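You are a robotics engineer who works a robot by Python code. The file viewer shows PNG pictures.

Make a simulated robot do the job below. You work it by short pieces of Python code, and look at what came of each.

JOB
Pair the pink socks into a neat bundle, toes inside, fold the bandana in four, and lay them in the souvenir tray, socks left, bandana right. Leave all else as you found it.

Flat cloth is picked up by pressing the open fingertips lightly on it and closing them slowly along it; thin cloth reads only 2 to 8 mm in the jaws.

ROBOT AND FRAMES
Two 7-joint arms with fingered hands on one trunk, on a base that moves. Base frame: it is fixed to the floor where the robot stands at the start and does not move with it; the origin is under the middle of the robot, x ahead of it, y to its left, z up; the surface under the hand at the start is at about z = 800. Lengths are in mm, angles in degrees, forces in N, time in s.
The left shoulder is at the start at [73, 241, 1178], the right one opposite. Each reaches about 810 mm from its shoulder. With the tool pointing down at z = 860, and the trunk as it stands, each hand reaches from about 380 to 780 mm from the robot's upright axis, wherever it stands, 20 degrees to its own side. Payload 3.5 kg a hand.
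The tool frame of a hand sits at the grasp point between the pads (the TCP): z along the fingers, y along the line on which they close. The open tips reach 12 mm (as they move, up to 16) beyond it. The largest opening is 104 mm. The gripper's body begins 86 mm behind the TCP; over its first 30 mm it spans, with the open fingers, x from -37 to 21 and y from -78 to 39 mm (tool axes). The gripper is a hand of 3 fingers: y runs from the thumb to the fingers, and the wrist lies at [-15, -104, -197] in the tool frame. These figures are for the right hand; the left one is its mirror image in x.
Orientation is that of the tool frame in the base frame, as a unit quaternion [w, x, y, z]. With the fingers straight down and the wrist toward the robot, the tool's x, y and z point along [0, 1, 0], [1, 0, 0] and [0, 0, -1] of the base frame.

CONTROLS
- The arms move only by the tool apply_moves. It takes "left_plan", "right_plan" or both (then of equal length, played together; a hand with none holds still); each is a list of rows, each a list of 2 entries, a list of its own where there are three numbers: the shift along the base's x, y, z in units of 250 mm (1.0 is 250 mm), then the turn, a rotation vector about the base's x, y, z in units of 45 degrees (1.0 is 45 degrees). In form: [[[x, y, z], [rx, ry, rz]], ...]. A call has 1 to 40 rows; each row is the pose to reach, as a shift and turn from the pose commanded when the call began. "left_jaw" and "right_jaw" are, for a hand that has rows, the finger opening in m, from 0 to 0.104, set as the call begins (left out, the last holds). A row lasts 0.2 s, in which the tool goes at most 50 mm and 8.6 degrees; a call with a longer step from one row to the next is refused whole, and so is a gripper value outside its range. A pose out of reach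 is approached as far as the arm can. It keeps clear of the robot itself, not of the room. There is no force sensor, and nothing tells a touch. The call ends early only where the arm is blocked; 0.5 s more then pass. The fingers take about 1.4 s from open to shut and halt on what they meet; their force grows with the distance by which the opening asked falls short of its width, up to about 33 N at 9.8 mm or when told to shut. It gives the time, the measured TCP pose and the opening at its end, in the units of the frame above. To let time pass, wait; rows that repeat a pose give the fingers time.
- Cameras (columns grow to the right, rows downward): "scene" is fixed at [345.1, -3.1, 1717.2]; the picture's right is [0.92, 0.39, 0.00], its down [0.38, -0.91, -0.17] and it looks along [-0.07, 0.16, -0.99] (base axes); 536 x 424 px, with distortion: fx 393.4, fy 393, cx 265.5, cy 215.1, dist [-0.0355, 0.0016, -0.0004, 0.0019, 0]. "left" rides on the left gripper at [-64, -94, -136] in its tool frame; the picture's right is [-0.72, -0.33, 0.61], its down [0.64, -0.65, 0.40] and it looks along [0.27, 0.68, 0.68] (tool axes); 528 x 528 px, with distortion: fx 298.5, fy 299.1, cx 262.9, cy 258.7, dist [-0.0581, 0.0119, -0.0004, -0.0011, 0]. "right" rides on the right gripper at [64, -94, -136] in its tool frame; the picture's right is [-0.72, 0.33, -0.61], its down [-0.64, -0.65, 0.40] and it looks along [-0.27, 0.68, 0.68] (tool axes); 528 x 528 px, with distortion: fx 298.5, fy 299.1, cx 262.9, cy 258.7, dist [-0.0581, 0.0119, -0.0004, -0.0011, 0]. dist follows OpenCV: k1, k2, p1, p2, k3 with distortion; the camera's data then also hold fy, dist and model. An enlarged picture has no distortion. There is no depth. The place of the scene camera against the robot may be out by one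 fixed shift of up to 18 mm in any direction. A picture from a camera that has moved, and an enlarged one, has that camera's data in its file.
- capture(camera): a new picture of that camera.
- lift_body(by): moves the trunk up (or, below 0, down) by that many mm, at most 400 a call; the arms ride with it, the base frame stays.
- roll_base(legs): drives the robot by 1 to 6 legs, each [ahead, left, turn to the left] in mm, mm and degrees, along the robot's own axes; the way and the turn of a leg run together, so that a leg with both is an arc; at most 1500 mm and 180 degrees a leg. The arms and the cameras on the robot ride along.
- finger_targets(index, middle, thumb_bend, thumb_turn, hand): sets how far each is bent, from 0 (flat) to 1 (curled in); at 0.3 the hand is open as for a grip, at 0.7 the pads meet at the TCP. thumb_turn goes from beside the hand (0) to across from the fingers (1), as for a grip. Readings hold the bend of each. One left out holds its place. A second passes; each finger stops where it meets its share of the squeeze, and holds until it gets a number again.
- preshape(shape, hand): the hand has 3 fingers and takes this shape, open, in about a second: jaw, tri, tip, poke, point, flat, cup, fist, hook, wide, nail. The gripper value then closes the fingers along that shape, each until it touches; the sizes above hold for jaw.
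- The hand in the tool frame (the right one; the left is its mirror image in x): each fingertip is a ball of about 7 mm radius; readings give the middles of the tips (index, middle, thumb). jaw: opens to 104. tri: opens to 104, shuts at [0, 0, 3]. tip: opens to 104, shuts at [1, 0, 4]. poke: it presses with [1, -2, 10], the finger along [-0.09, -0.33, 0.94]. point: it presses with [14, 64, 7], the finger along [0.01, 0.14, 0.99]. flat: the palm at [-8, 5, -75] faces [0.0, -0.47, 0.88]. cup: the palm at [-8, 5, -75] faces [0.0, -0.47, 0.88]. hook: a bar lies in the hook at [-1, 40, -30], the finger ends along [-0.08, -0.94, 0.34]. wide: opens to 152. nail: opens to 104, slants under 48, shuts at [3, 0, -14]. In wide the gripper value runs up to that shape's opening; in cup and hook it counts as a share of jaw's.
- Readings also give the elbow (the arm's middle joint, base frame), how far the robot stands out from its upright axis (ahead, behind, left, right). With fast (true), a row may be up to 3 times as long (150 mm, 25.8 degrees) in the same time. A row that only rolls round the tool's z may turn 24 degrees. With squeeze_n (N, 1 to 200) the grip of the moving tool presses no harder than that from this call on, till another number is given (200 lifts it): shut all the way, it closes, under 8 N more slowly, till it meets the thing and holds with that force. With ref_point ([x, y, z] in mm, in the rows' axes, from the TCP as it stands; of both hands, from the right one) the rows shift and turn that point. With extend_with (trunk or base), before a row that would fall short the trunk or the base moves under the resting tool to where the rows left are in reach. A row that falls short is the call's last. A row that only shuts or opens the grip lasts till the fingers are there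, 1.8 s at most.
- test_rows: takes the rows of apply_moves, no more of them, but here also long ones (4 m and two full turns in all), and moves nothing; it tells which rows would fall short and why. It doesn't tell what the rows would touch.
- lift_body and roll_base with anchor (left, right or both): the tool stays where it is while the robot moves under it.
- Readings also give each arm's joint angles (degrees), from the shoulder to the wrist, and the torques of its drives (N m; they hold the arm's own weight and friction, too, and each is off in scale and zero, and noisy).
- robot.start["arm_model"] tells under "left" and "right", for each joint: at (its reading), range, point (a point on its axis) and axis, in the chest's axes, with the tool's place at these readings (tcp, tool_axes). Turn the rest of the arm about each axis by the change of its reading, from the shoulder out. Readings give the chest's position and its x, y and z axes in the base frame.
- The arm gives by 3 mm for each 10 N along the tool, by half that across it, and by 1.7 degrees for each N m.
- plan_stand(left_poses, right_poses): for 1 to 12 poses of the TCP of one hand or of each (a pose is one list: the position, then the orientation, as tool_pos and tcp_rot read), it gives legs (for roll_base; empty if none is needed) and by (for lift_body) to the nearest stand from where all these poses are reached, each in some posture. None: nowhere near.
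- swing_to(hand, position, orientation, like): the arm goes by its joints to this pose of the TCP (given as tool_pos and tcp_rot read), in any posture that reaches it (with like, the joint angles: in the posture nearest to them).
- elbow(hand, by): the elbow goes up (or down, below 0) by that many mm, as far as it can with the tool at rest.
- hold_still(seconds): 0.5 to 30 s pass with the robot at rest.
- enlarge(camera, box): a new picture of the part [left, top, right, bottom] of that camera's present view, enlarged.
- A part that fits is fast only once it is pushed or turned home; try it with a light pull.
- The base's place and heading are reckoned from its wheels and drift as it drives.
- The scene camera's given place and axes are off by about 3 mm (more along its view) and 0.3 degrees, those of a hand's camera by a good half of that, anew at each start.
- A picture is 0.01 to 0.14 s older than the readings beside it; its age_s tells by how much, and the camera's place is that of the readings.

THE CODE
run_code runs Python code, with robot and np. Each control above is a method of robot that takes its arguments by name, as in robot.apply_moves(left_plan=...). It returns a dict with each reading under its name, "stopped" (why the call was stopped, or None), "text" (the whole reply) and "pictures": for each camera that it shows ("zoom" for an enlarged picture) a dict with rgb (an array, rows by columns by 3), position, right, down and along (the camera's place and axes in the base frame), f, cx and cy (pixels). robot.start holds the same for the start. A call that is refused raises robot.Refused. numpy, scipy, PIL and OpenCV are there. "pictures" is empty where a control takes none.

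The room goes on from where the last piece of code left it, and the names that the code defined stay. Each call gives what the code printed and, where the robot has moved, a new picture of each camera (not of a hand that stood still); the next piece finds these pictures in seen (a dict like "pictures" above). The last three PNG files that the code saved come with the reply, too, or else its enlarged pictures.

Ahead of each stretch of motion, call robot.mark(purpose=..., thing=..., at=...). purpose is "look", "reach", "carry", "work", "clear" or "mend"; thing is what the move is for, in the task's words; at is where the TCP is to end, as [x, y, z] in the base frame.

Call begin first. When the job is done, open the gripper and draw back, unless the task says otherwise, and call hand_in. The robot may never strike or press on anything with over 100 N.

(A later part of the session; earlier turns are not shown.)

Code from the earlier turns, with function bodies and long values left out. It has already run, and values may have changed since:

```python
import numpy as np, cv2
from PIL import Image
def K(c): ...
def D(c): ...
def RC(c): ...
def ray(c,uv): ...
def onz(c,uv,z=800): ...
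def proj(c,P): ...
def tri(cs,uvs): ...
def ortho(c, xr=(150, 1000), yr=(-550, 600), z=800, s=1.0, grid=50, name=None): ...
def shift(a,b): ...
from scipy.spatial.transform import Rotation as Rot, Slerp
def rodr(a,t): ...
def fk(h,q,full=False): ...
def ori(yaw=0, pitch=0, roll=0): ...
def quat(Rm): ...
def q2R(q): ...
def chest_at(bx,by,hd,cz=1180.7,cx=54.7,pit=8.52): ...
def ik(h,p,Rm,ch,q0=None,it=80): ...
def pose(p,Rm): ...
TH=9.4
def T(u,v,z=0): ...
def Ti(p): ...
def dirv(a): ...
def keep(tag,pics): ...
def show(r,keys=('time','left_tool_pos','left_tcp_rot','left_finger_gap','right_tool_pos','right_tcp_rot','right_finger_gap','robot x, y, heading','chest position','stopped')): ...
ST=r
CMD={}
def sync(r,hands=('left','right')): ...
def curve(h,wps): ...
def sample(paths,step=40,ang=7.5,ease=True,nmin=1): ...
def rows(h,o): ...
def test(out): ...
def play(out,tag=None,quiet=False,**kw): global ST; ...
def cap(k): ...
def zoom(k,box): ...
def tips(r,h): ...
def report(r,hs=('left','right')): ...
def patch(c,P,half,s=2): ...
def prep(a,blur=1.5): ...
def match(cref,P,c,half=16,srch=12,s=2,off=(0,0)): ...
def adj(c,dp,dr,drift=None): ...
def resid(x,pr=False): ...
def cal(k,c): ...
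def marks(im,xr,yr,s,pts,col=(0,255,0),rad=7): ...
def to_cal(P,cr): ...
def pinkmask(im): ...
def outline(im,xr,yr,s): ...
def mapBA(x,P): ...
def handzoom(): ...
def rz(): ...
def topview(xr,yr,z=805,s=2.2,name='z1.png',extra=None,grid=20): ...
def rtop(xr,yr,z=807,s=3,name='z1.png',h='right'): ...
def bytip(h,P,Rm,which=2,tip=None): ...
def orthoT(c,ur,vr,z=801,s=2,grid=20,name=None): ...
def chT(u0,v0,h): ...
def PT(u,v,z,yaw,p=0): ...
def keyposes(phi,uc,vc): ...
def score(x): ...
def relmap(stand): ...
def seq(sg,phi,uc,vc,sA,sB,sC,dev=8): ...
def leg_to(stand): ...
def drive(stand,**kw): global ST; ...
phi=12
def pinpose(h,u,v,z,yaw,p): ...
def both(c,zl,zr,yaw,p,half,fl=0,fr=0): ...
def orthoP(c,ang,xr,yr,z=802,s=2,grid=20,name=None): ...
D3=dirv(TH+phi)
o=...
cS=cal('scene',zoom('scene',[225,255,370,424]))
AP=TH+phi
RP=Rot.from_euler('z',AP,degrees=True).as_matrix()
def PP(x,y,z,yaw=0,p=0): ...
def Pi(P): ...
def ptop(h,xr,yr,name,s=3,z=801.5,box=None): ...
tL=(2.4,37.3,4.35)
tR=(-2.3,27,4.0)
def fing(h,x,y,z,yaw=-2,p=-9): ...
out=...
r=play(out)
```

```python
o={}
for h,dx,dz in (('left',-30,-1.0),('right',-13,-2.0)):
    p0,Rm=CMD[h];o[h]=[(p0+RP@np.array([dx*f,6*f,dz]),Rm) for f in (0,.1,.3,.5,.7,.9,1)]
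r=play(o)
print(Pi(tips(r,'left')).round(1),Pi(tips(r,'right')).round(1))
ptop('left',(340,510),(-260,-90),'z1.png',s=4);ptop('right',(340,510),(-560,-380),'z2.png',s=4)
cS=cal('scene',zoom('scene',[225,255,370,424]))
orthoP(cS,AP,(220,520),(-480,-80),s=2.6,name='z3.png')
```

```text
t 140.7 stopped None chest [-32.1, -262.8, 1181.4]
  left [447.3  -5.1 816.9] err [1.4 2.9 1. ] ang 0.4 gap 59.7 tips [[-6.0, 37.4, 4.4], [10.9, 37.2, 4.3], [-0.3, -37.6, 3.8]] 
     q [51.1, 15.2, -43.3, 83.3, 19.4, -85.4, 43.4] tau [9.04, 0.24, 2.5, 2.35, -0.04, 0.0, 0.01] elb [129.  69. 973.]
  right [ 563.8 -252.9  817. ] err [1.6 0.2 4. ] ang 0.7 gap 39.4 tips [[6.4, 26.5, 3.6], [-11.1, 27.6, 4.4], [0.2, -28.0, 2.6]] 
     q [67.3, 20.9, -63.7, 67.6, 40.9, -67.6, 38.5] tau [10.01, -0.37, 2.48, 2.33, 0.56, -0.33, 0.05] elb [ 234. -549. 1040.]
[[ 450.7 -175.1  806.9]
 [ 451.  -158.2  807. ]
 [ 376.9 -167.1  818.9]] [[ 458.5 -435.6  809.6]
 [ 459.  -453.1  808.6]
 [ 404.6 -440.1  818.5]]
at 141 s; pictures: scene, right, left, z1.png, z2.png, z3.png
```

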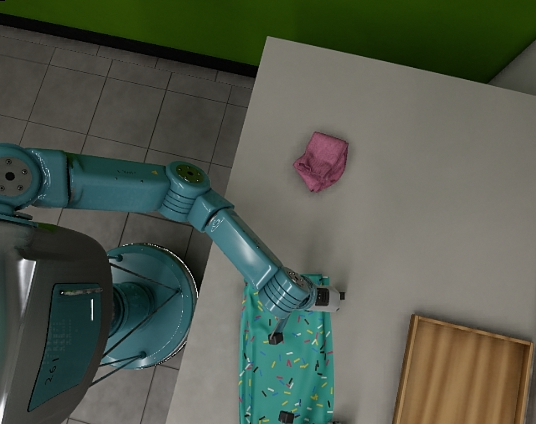

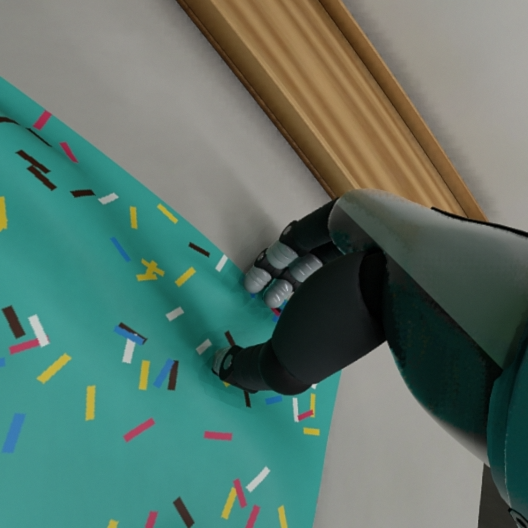

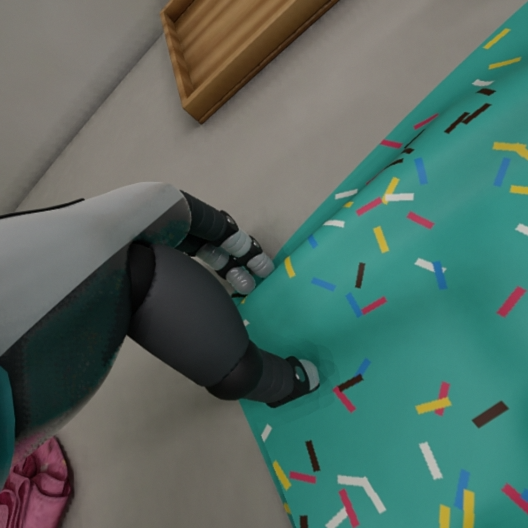

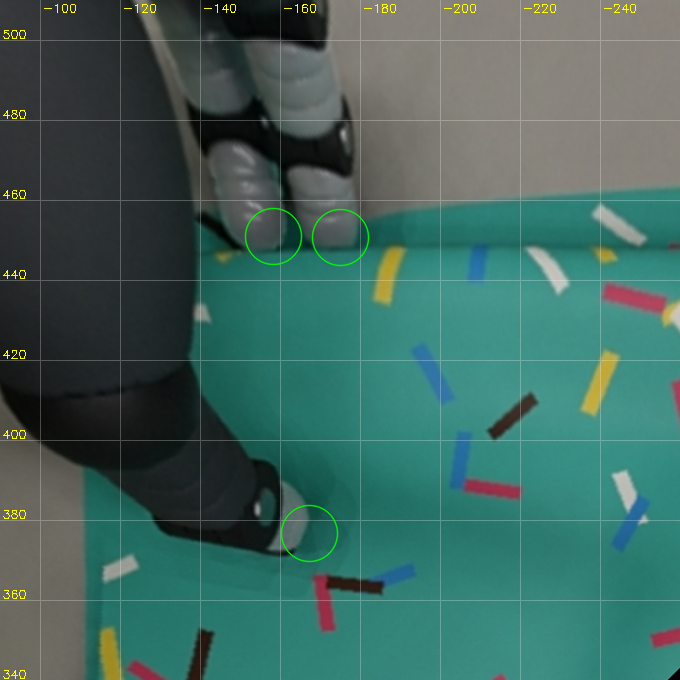

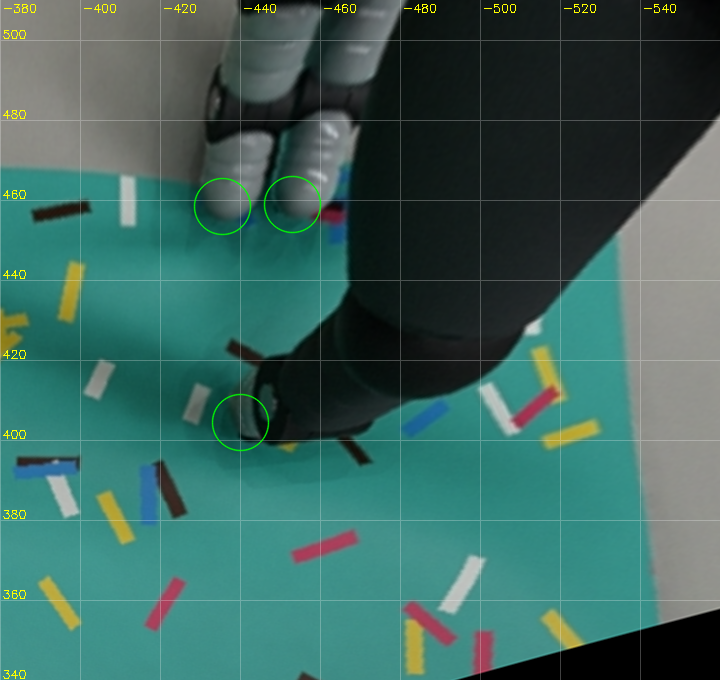

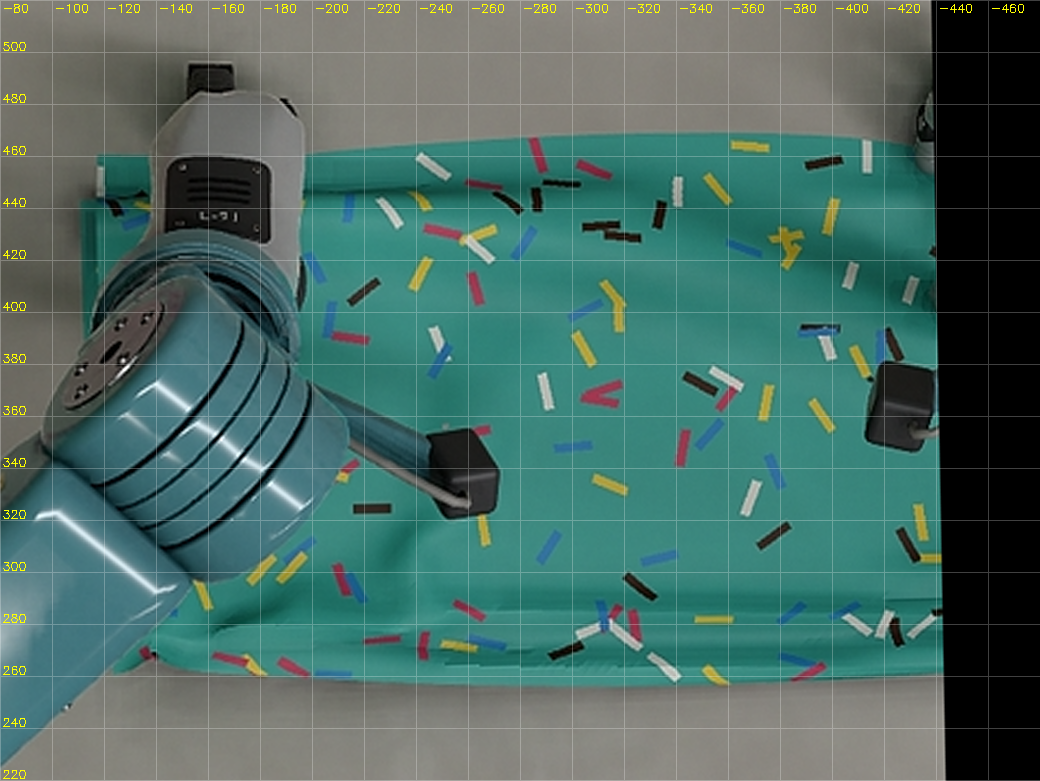

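```python
for h in ('left','right'):
    r=robot.finger_targets(thumb_bend=0.12,hand=h);ST=r
print(Pi(tips(r,'left')).round(1),Pi(tips(r,'right')).round(1))
o={}
for h,dx in (('left',-7),('right',-6)):
    p0,Rm=CMD[h];o[h]=[(p0+RP@np.array([dx*f,1*f,0.5]),Rm) for f in (.5,1)]
r=play(o)
print(Pi(tips(r,'left')).round(1),Pi(tips(r,'right')).round(1))
ptop('left',(340,510),(-300,-90),'z1.png',s=4);ptop('right',(340,510),(-560,-340),'z2.png',s=4)
cS=cal('scene',zoom('scene',[225,255,370,424]))
orthoP(cS,AP,(220,520),(-480,-80),s=2.6,name='z3.png')
```

```text
[[ 450.5 -175.2  806.8]
 [ 450.9 -158.3  806.8]
 [ 343.3 -160.5  832.9]] [[ 459.6 -435.6  807.7]
 [ 457.6 -452.8  807.6]
 [ 363.4 -445.4  829.6]]
t 144.5 stopped None chest [-32.0, -262.7, 1181.4]
  left [440.7  -7.1 818.9] err [1.6 2.5 2.5] ang 0.3 gap 95.4 tips [[-6.5, 36.4, 4.4], [10.9, 37.2, 4.3], [5.1, -73.0, -4.7]] 
     q [50.2, 15.8, -43.3, 85.5, 19.3, -86.6, 44.0] tau [9.78, 0.59, 2.91, 2.88, -0.31, 0.42, 0.06] elb [127.  71. 972.]
  right [ 558.4 -255.5  817.3] err [ 2.2 -1.1  3.8] ang 0.6 gap 87.7 tips [[5.5, 29.8, 4.2], [-10.7, 27.0, 4.1], [-7.2, -72.2, -4.7]] 
     q [66.8, 21.7, -63.7, 69.8, 40.4, -68.4, 39.5] tau [9.84, 0.01, 2.53, 2.12, 0.32, -0.48, 0.15] elb [ 229. -556. 1032.]
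[[ 442.7 -175.1  808.8]
 [ 444.1 -157.7  808.7]
 [ 336.6 -159.9  835.1]] [[ 455.7 -437.1  808.8]
 [ 452.4 -453.2  809.3]
 [ 355.7 -446.4  832.4]]
at 144 s; pictures: scene, right, left, z1.png, z2.png, z3.png
```

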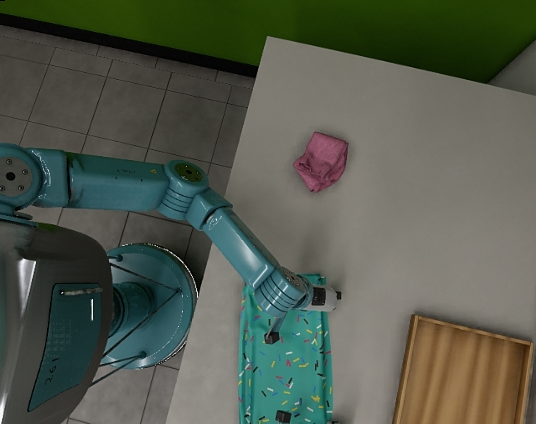

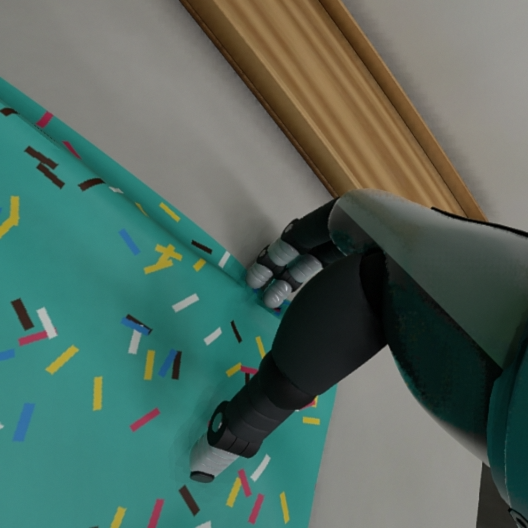

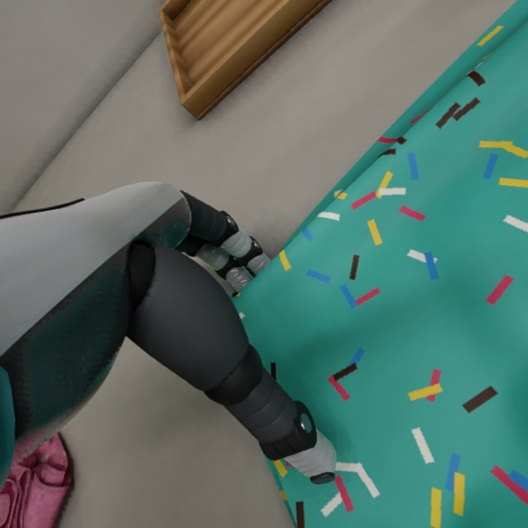

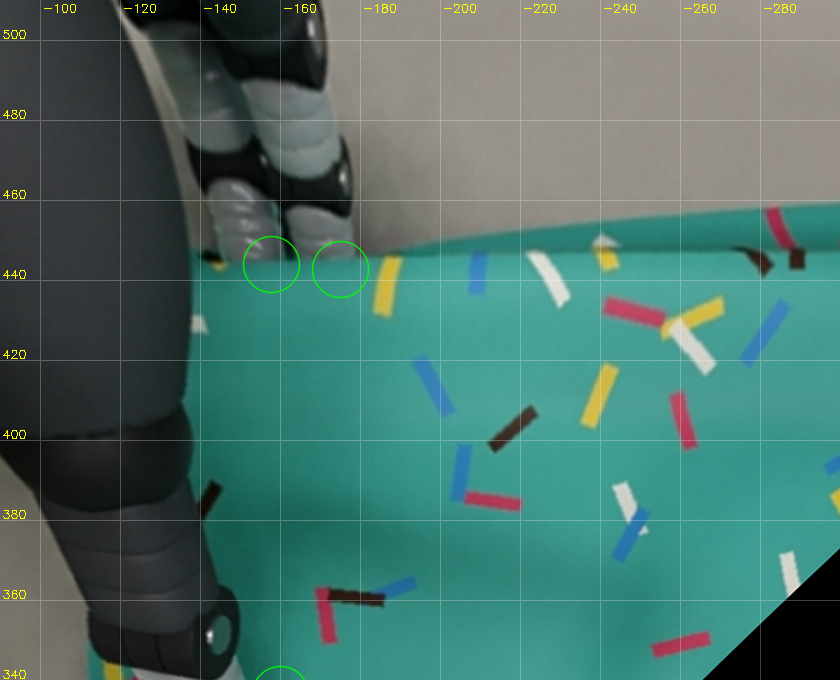

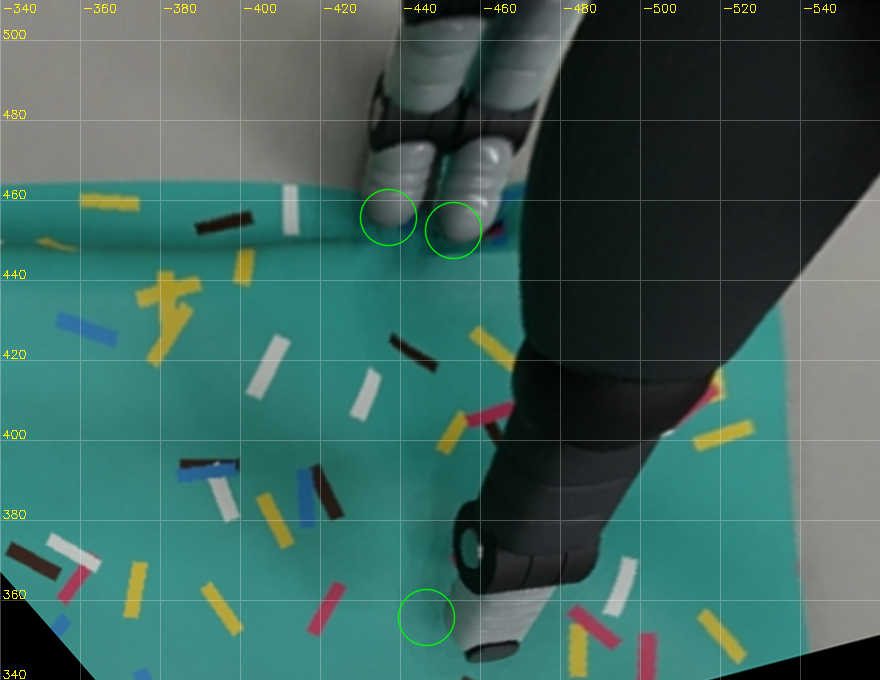

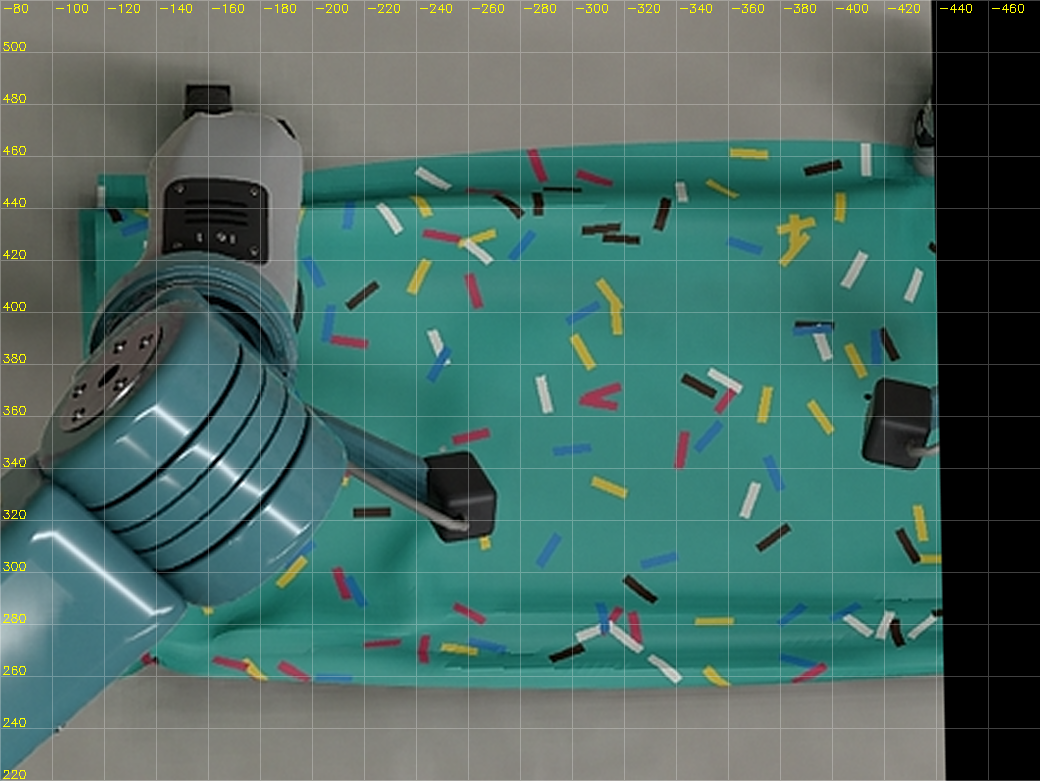

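```python
tL=(2.2,36.8,4.35);tR=(-2.6,28.4,4.15)
xl=Pi(CMD['left'][0]+CMD['left'][1]@np.array(tL));xr_=Pi(CMD['right'][0]+CMD['right'][1]@np.array(tR));print(xl,xr_)
o={'left':[fing('left',x,xl[1]-k,z) for x,k,z in [(438,0,810),(431,1,813),(421,3,813.5),(410,5,813.5),(400,7,813.5)]],
   'right':[fing('right',x,xr_[1]+k,z) for x,k,z in [(449,0,809.5),(441,1,812.5),(430,3,813),(417,5,813),(405,7,813)]]}
r=play(o)
print(Pi(tips(r,'left')).round(1),Pi(tips(r,'right')).round(1))
cS=cal('scene',zoom('scene',[225,255,370,424]))
orthoP(cS,AP,(220,520),(-480,-80),s=2.6,name='z3.png')
```

```text
[ 440.99947677 -168.18264325  806.37821723] [ 452.34800061 -443.34725608  804.9328385 ]
t 146.1 stopped None chest [-31.6, -262.7, 1181.5]
  left [404.8 -29.4 823.6] err [1.4 1.7 0. ] ang 0.3 gap 95.4 tips [[-6.5, 36.4, 4.4], [10.9, 37.2, 4.3], [5.1, -73.0, -4.7]] 
     q [46.6, 17.7, -45.3, 96.2, 18.2, -92.2, 49.1] tau [9.24, 0.26, 2.96, 3.12, -0.33, 0.29, 0.05] elb [112.  79. 957.]
  right [ 509.2 -265.3  820.4] err [-0.4 -0.2 -1.1] ang 0.1 gap 88.5 tips [[6.6, 30.2, 3.9], [-10.7, 27.2, 4.8], [-7.2, -72.2, -4.7]] 
     q [62.5, 28.0, -63.6, 86.5, 38.1, -75.1, 47.1] tau [13.85, -0.74, 5.31, 2.35, -0.01, 0.22, 0.08] elb [ 210. -585. 1026.]
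[[ 401.2 -182.8  813.6]
 [ 402.6 -165.4  813.5]
 [ 295.  -167.6  839.6]] [[ 406.7 -427.3  811.8]
 [ 403.  -444.4  811.4]
 [ 306.5 -437.5  836.4]]
at 146 s; pictures: scene, right, left, z3.png
```

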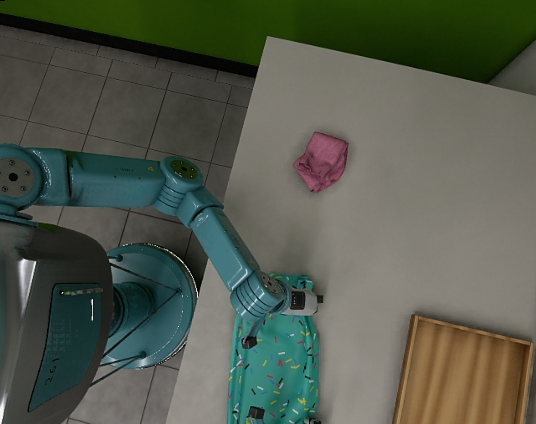

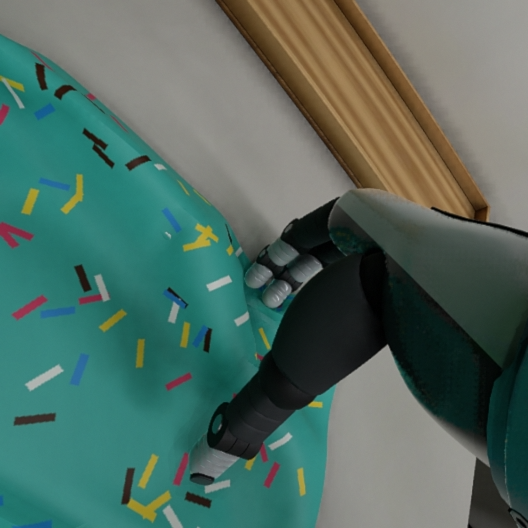

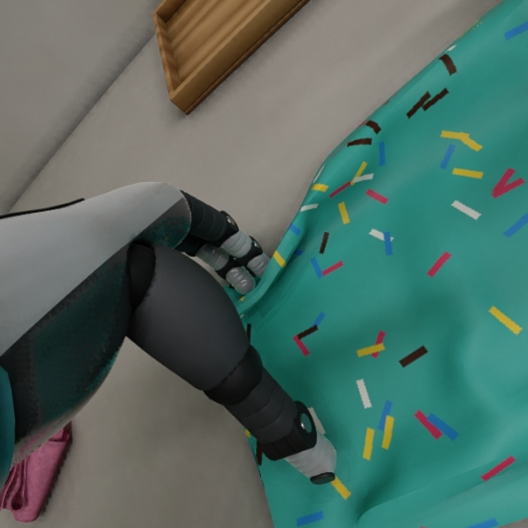

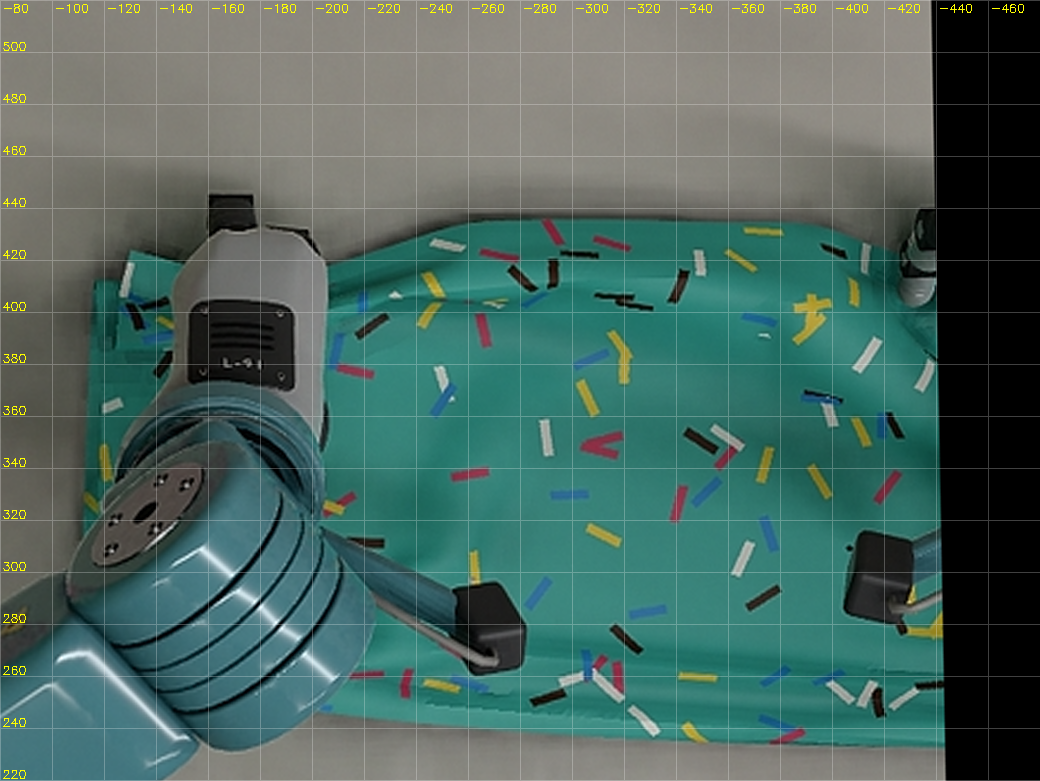

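```python
robot.mark(purpose='clear',thing='bandana',at=[float(x) for x in PP(380,-150,880)[0]])
out=sample({'left':[fing('left',408,-172,826),PP(385,-140,885,-2,0)],'right':[fing('right',412,-436,826),PP(385,-490,885,-2,0)]},step=22)
r=play(out,left_jaw=0.05,right_jaw=0.05)
ptop('left',(230,480),(-380,-90),'z1.png',s=3);ptop('right',(230,480),(-570,-280),'z2.png',s=3)
cS=cal('scene',zoom('scene',[215,255,360,424]))
orthoP(cS,AP,(200,500),(-480,-80),s=2.6,name='z3.png')
```

```text
t 147.9 stopped None chest [-31.8, -262.7, 1181.8]
  left [410.2  13.9 886.2] err [0.7 3.8 1.2] ang 0.2 gap 49.0 tips [[-6.4, 30.8, 3.4], [10.3, 32.0, 4.3], [0.0, -32.8, 4.3]] 
     q [48.1, 24.1, -41.4, 106.3, 17.7, -93.9, 47.5] tau [8.94, 1.13, 3.01, 2.61, -0.53, 0.48, 0.07] elb [111. 109. 973.]
  right [ 538.1 -314.4  885.3] err [0.9 1.3 0.3] ang 0.3 gap 50.3 tips [[6.6, 31.8, 4.3], [-11.9, 31.6, 3.3], [0.1, -32.8, 2.7]] 
     q [64.0, 39.6, -60.0, 98.1, 38.5, -72.8, 46.9] tau [12.18, 0.8, 5.7, 2.71, -0.26, 0.29, 0.16] elb [ 196. -643. 1051.]
at 148 s; pictures: scene, right, left, z1.png, z2.png, z3.png
```

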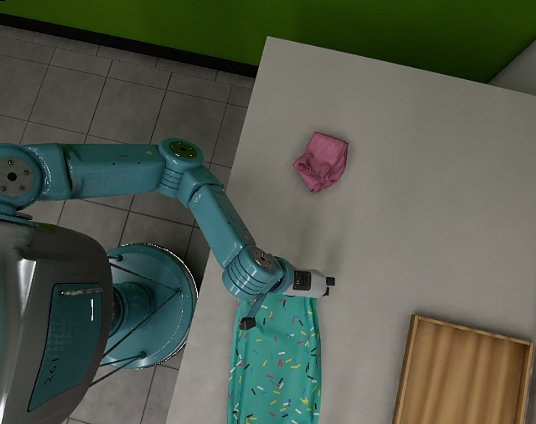

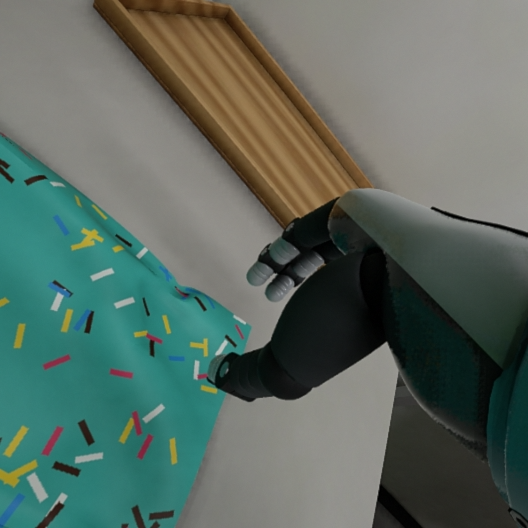

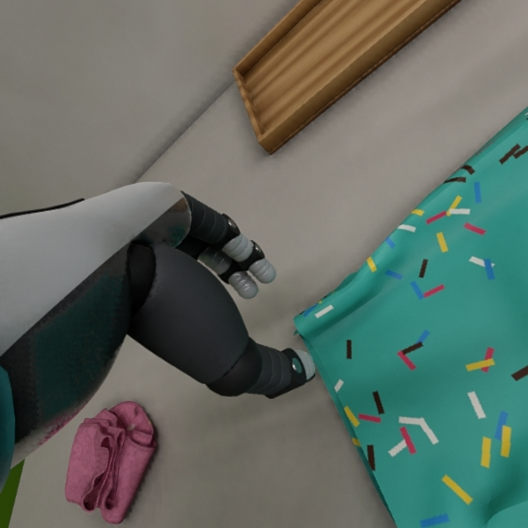

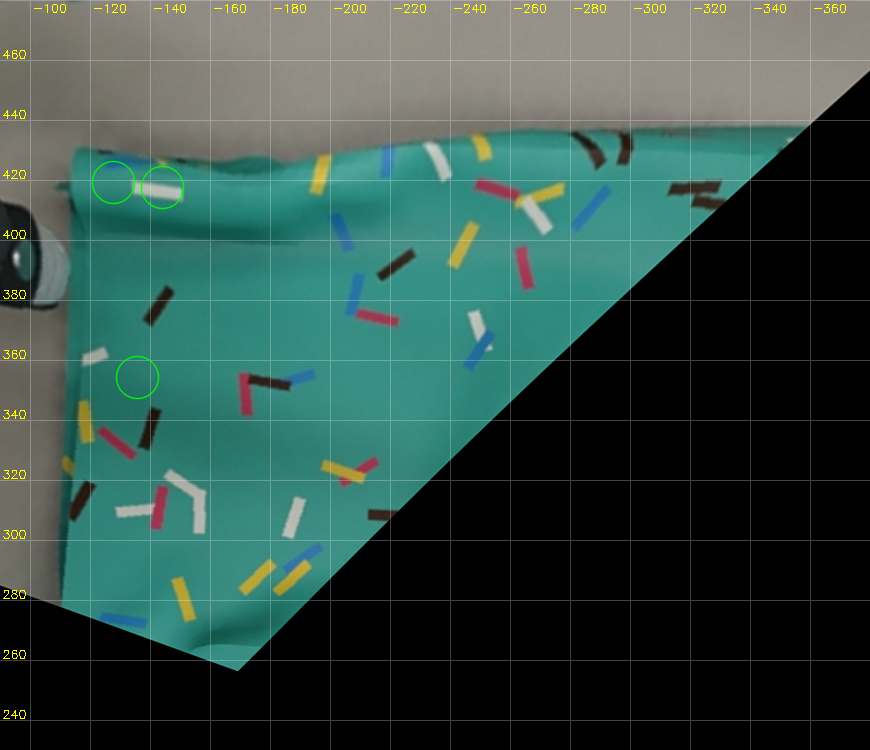

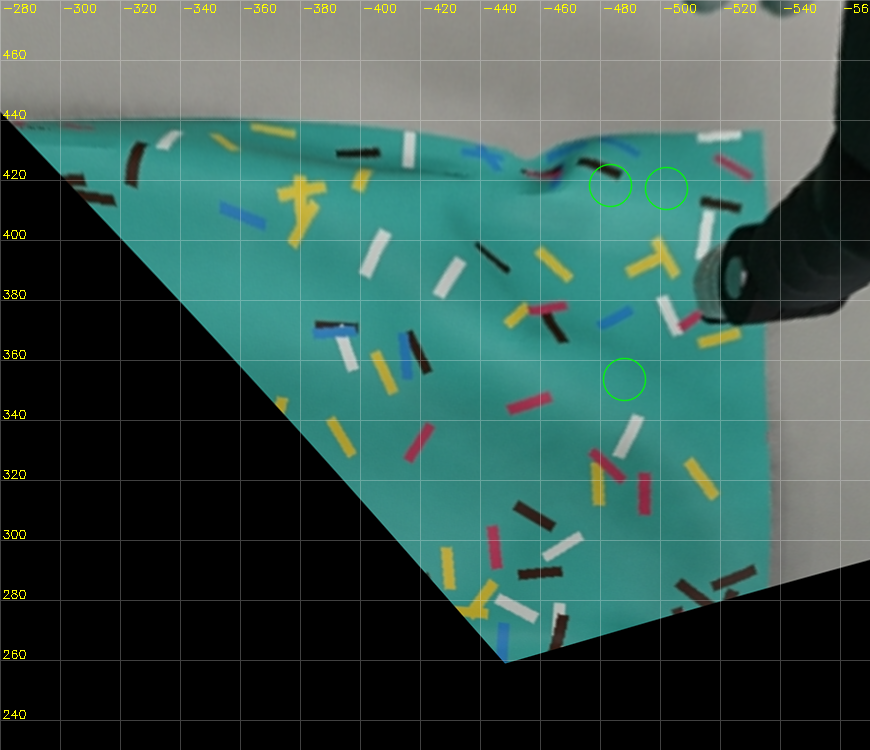

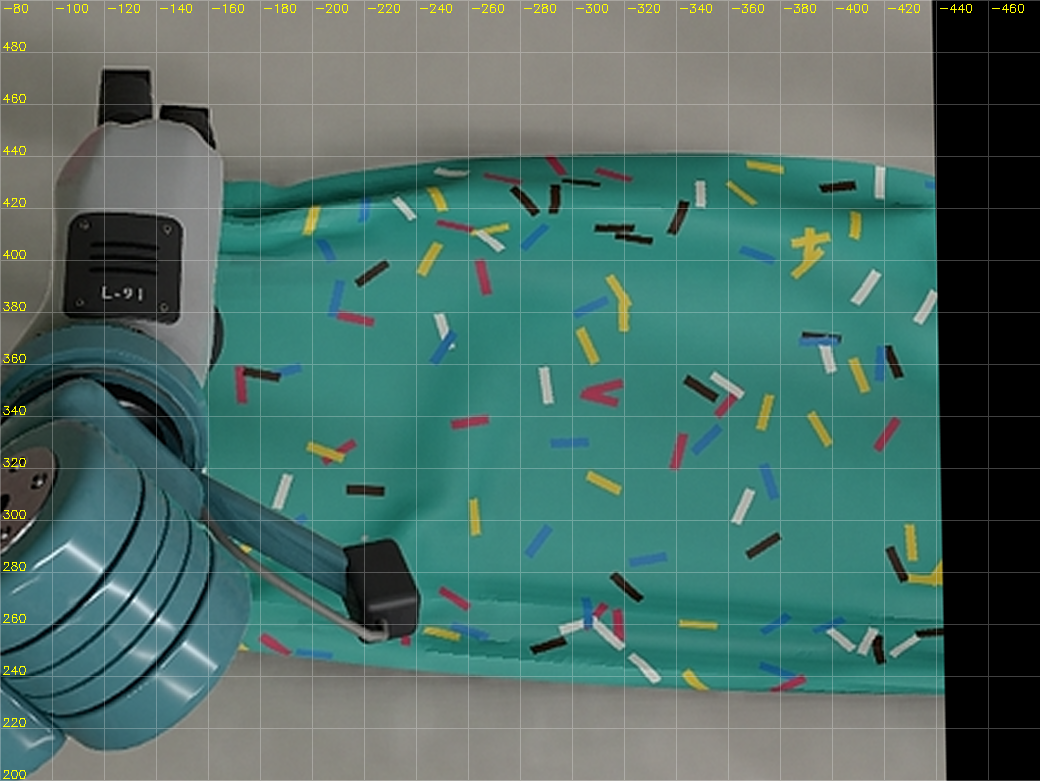

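```python
robot.mark(purpose='mend',thing='bandana, both ends of the fold',at=[float(x) for x in PP(262,-140,816)[0]])
out=sample({'left':[PP(262,-140,858,-4,4)],'right':[PP(250,-505,858,-3,4)]},step=30)
test(out)
r=play(out)
cl=ptop('left',(200,400),(-280,-90),'z1.png',s=4,z=810);cr=ptop('right',(190,390),(-570,-380),'z2.png',s=4,z=810)
cS=cal('scene',zoom('scene',[215,255,360,424]))
orthoP(cS,AP,(200,500),(-480,-80),s=2.6,name='z3.png')
```

```text
6 rows: every row is in reach
left fingertips at the last pose, as now bent (base frame): [[330.0, -29.0, 857.0], [324.0, -13.0, 857.0], [266.0, -43.0, 854.0]]
right fingertips at the last pose, as now bent (base frame): [[446.0, -363.0, 855.0], [451.0, -379.0, 855.0], [386.0, -389.0, 852.0]]
t 149.6 stopped None chest [-29.9, -263.0, 1179.5]
  left [298.5 -34.2 858.6] err [3.5 0.6 0.6] ang 0.3 gap 49.4 tips [[-6.4, 30.8, 3.4], [10.3, 32.0, 4.3], [0.0, -32.8, 4.3]] 
     q [32.0, 30.9, -48.8, 132.6, 4.6, -99.4, 58.2] tau [6.21, 1.0, 2.68, 2.63, -0.54, 0.34, 0.04] elb [ 34. 135. 934.]
  right [ 416.8 -380.4  857.1] err [-0.2 -1.4 -0.9] ang 0.2 gap 50.5 tips [[6.6, 31.8, 4.3], [-11.9, 31.6, 3.3], [0.1, -32.8, 2.7]] 
     q [46.6, 60.2, -60.3, 130.5, 24.5, -71.9, 64.9] tau [8.16, 3.57, 4.98, 2.55, -0.32, 0.23, 0.12] elb [ 110. -726. 1051.]
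at 150 s; pictures: scene, right, left, z1.png, z2.png, z3.png
```

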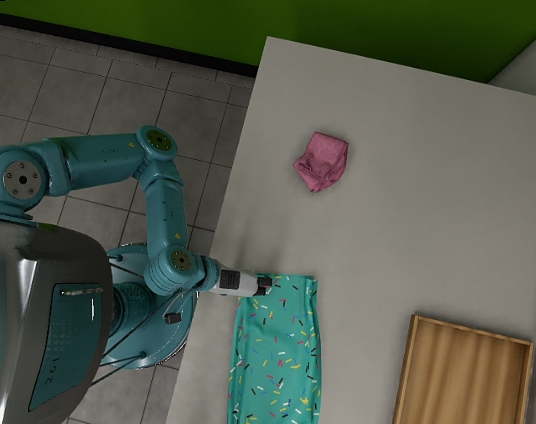

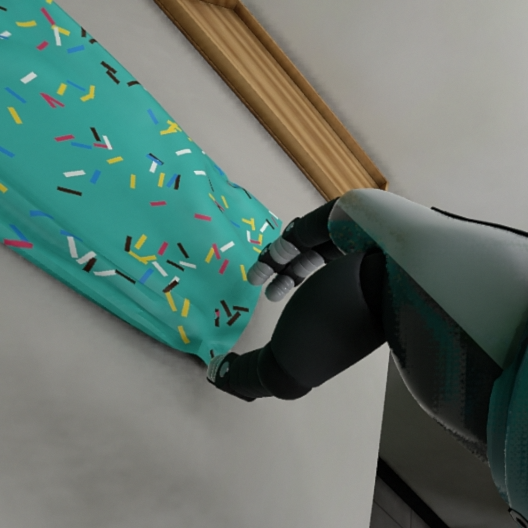

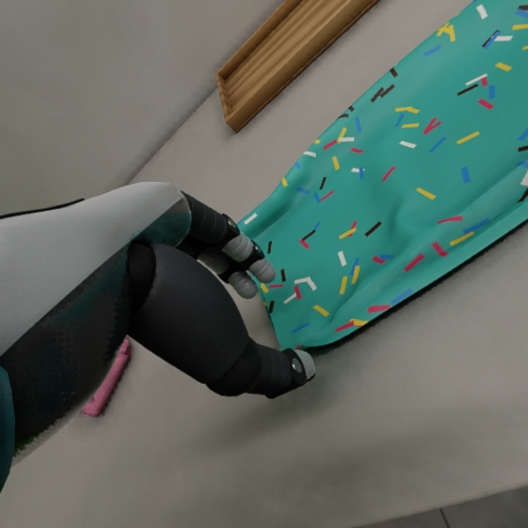

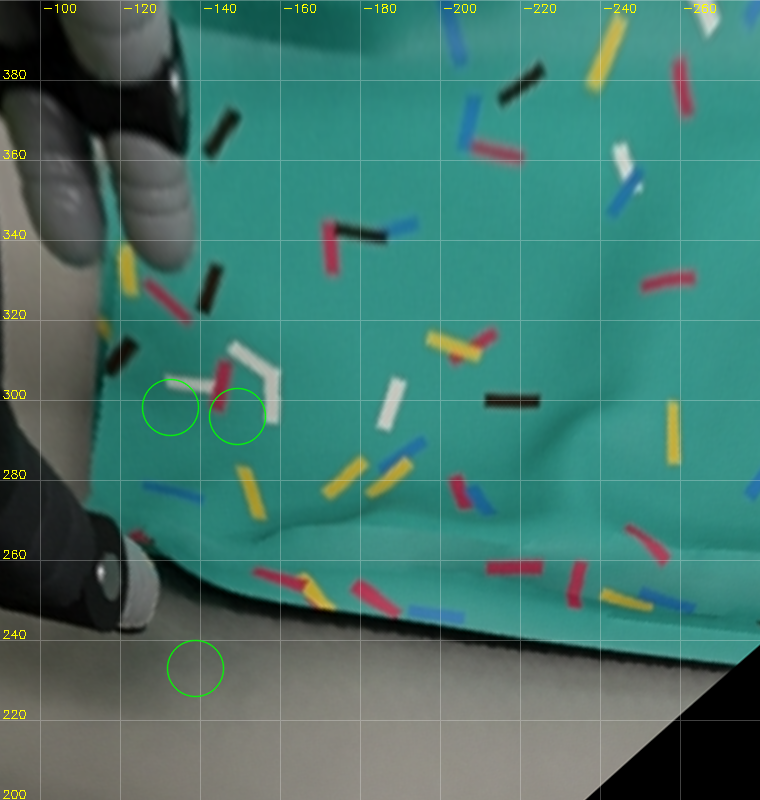

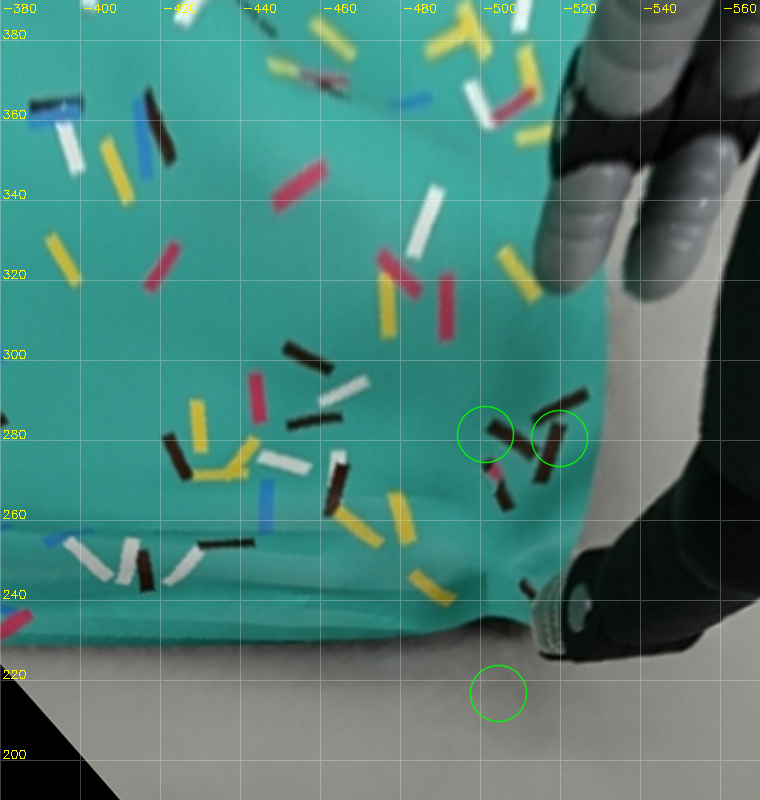

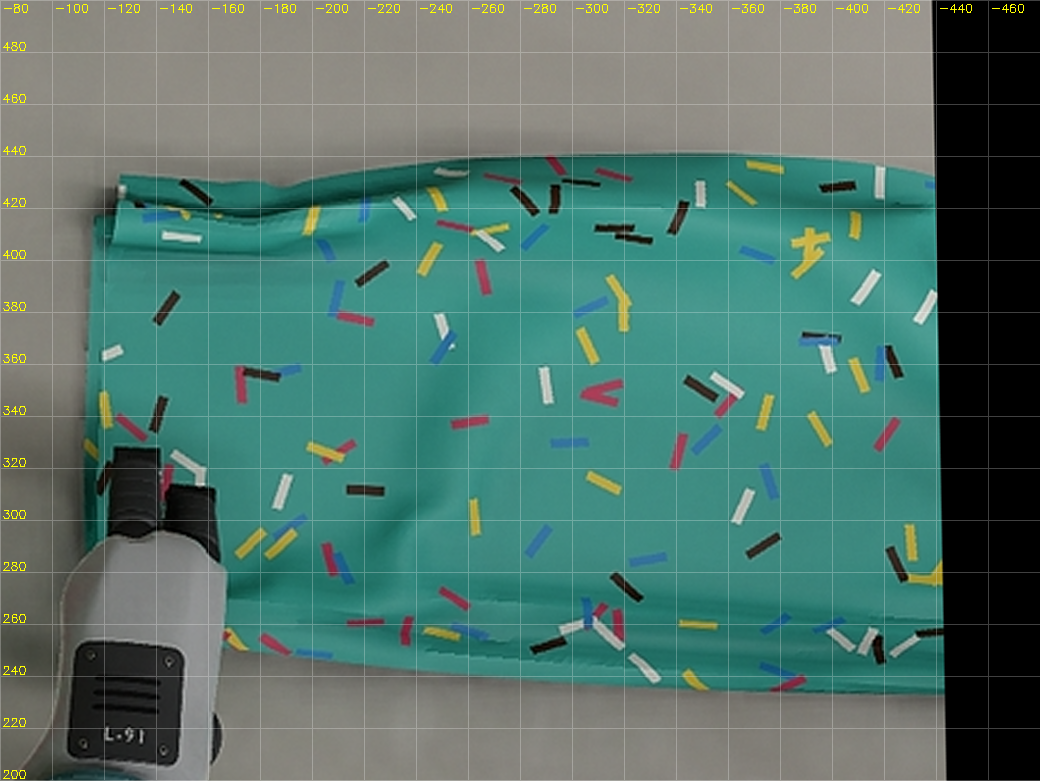

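```python
out=sample({'left':[PP(256,-153,830,-6,3),PP(255.5,-153,814,-6,2.5)],'right':[PP(239,-489,830,-2,3),PP(238,-487,814.5,-2,2.5)]},step=14)
r=play(out,left_jaw=0.028,right_jaw=0.028)
print(Pi(tips(r,'left')).round(1),Pi(tips(r,'right')).round(1))
cl=ptop('left',(220,340),(-230,-100),'z1.png',s=5,z=806,box=[200,220,420,440]);cr=ptop('right',(200,320),(-550,-420),'z2.png',s=5,z=806,box=[110,220,330,440])
```

```text
t 151.1 stopped None chest [-30.1, -263.2, 1179.6]
  left [296.7 -47.5 814.8] err [3.  1.7 0.8] ang 0.3 gap 26.9 tips [[-6.3, 21.6, 3.7], [11.0, 21.6, 5.2], [-0.1, -21.8, 2.1]] 
     q [28.4, 30.7, -51.7, 127.3, 1.7, -91.6, 58.3] tau [5.11, 1.78, 2.53, 3.04, -0.68, 0.54, 0.09] elb [ 19. 133. 929.]
  right [ 400.1 -366.7  813. ] err [ 0.8 -0.1 -1.5] ang 0.2 gap 28.0 tips [[6.5, 19.8, 4.3], [-9.9, 21.8, 3.9], [0.5, -21.8, 3.1]] 
     q [42.1, 55.9, -63.4, 127.2, 18.1, -70.7, 66.1] tau [7.83, 2.91, 4.89, 2.77, -0.33, 0.27, 0.15] elb [ 110. -715. 1028.]
[[ 279.9 -161.   812.1]
 [ 281.7 -143.8  810.6]
 [ 237.3 -150.4  811.7]] [[ 258.9 -481.6  809.6]
 [ 260.3 -498.1  810. ]
 [ 217.1 -486.1  809. ]]
at 151 s; pictures: scene, right, left, z1.png, z2.png
```

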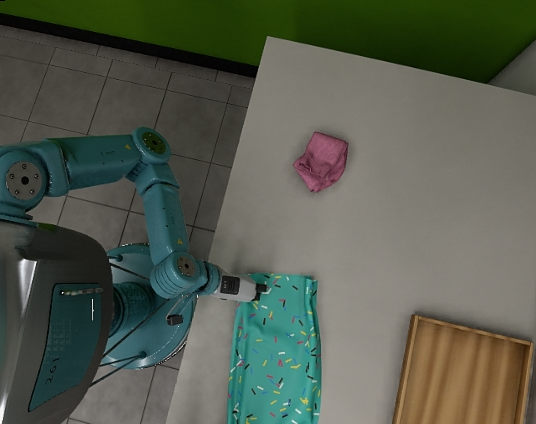

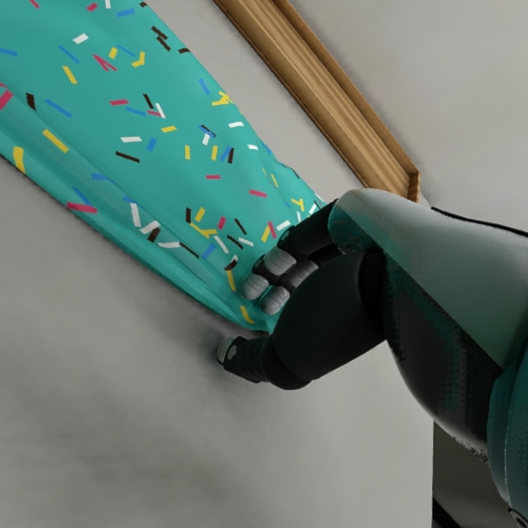

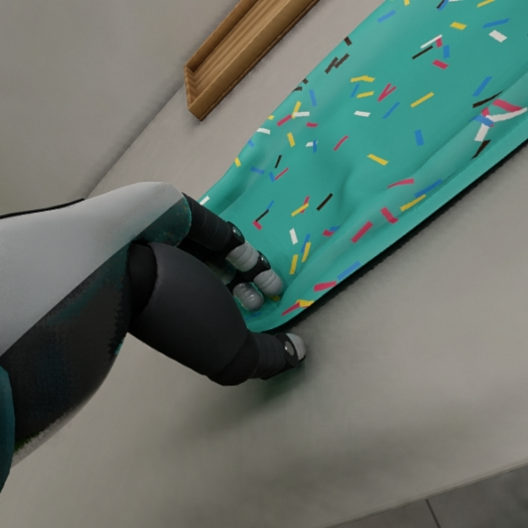

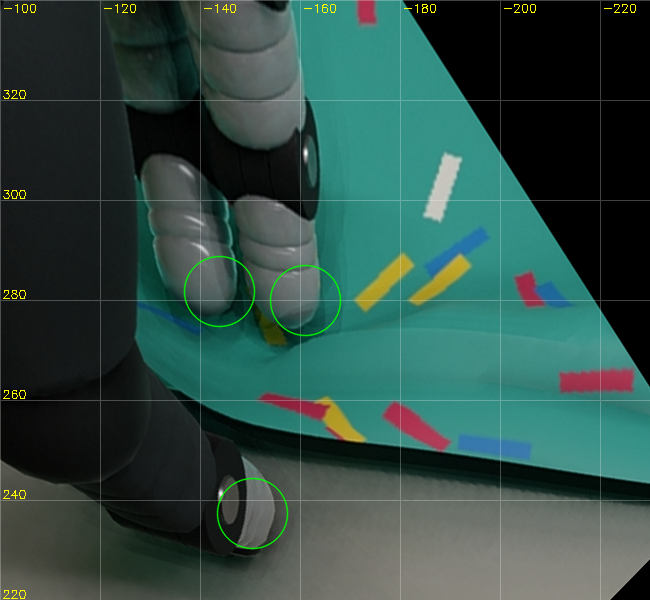

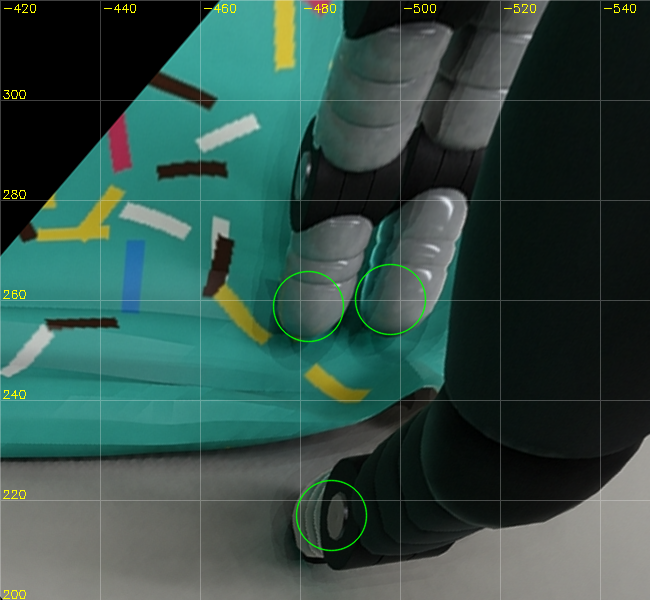

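```python
o={'left':[(CMD['left'][0]+[0,0,-1.5],CMD['left'][1])]*6,'right':[(CMD['right'][0]+[0,0,0.8],CMD['right'][1])]*6}
r=play(o,left_jaw=0.0,right_jaw=0.0,squeeze_n=7)
print(Pi(tips(r,'left')).round(1),Pi(tips(r,'right')).round(1))
Image.fromarray(zoom('left',[220,250,370,400])['rgb']).save('z1.png');Image.fromarray(zoom('right',[160,250,310,400])['rgb']).save('z2.png')
```

```text
t 152.9 stopped None chest [-30.1, -263.1, 1179.6]
  left [296.1 -46.2 813.7] err [2.4 3.  1.2] ang 0.3 gap 0.0 tips [[-6.0, 2.1, 2.3], [10.8, 2.0, 3.4], [-0.8, -8.3, 4.5]] 
     q [28.3, 30.7, -51.7, 127.2, 1.5, -91.3, 58.4] tau [5.48, 1.2, 2.63, 3.0, -0.69, 0.47, 0.09] elb [ 19. 132. 930.]
  right [ 399.7 -368.1  815.8] err [ 0.4 -1.5  0.5] ang 0.2 gap 0.0 tips [[7.5, 3.1, 3.5], [-11.4, 0.4, 5.1], [0.3, -9.0, 4.2]] 
     q [42.2, 56.0, -63.3, 127.4, 18.2, -70.8, 66.0] tau [7.69, 2.69, 4.83, 3.04, -0.38, 0.27, 0.15] elb [ 104. -716. 1026.]
[[ 260.4 -157.3  811.5]
 [ 262.1 -140.5  810.4]
 [ 250.7 -151.   808.8]] [[ 241.3 -481.2  812.5]
 [ 238.  -500.   810.7]
 [ 229.  -487.9  811.2]]
at 154 s; pictures: scene, right, left, z1.png, z2.png
```

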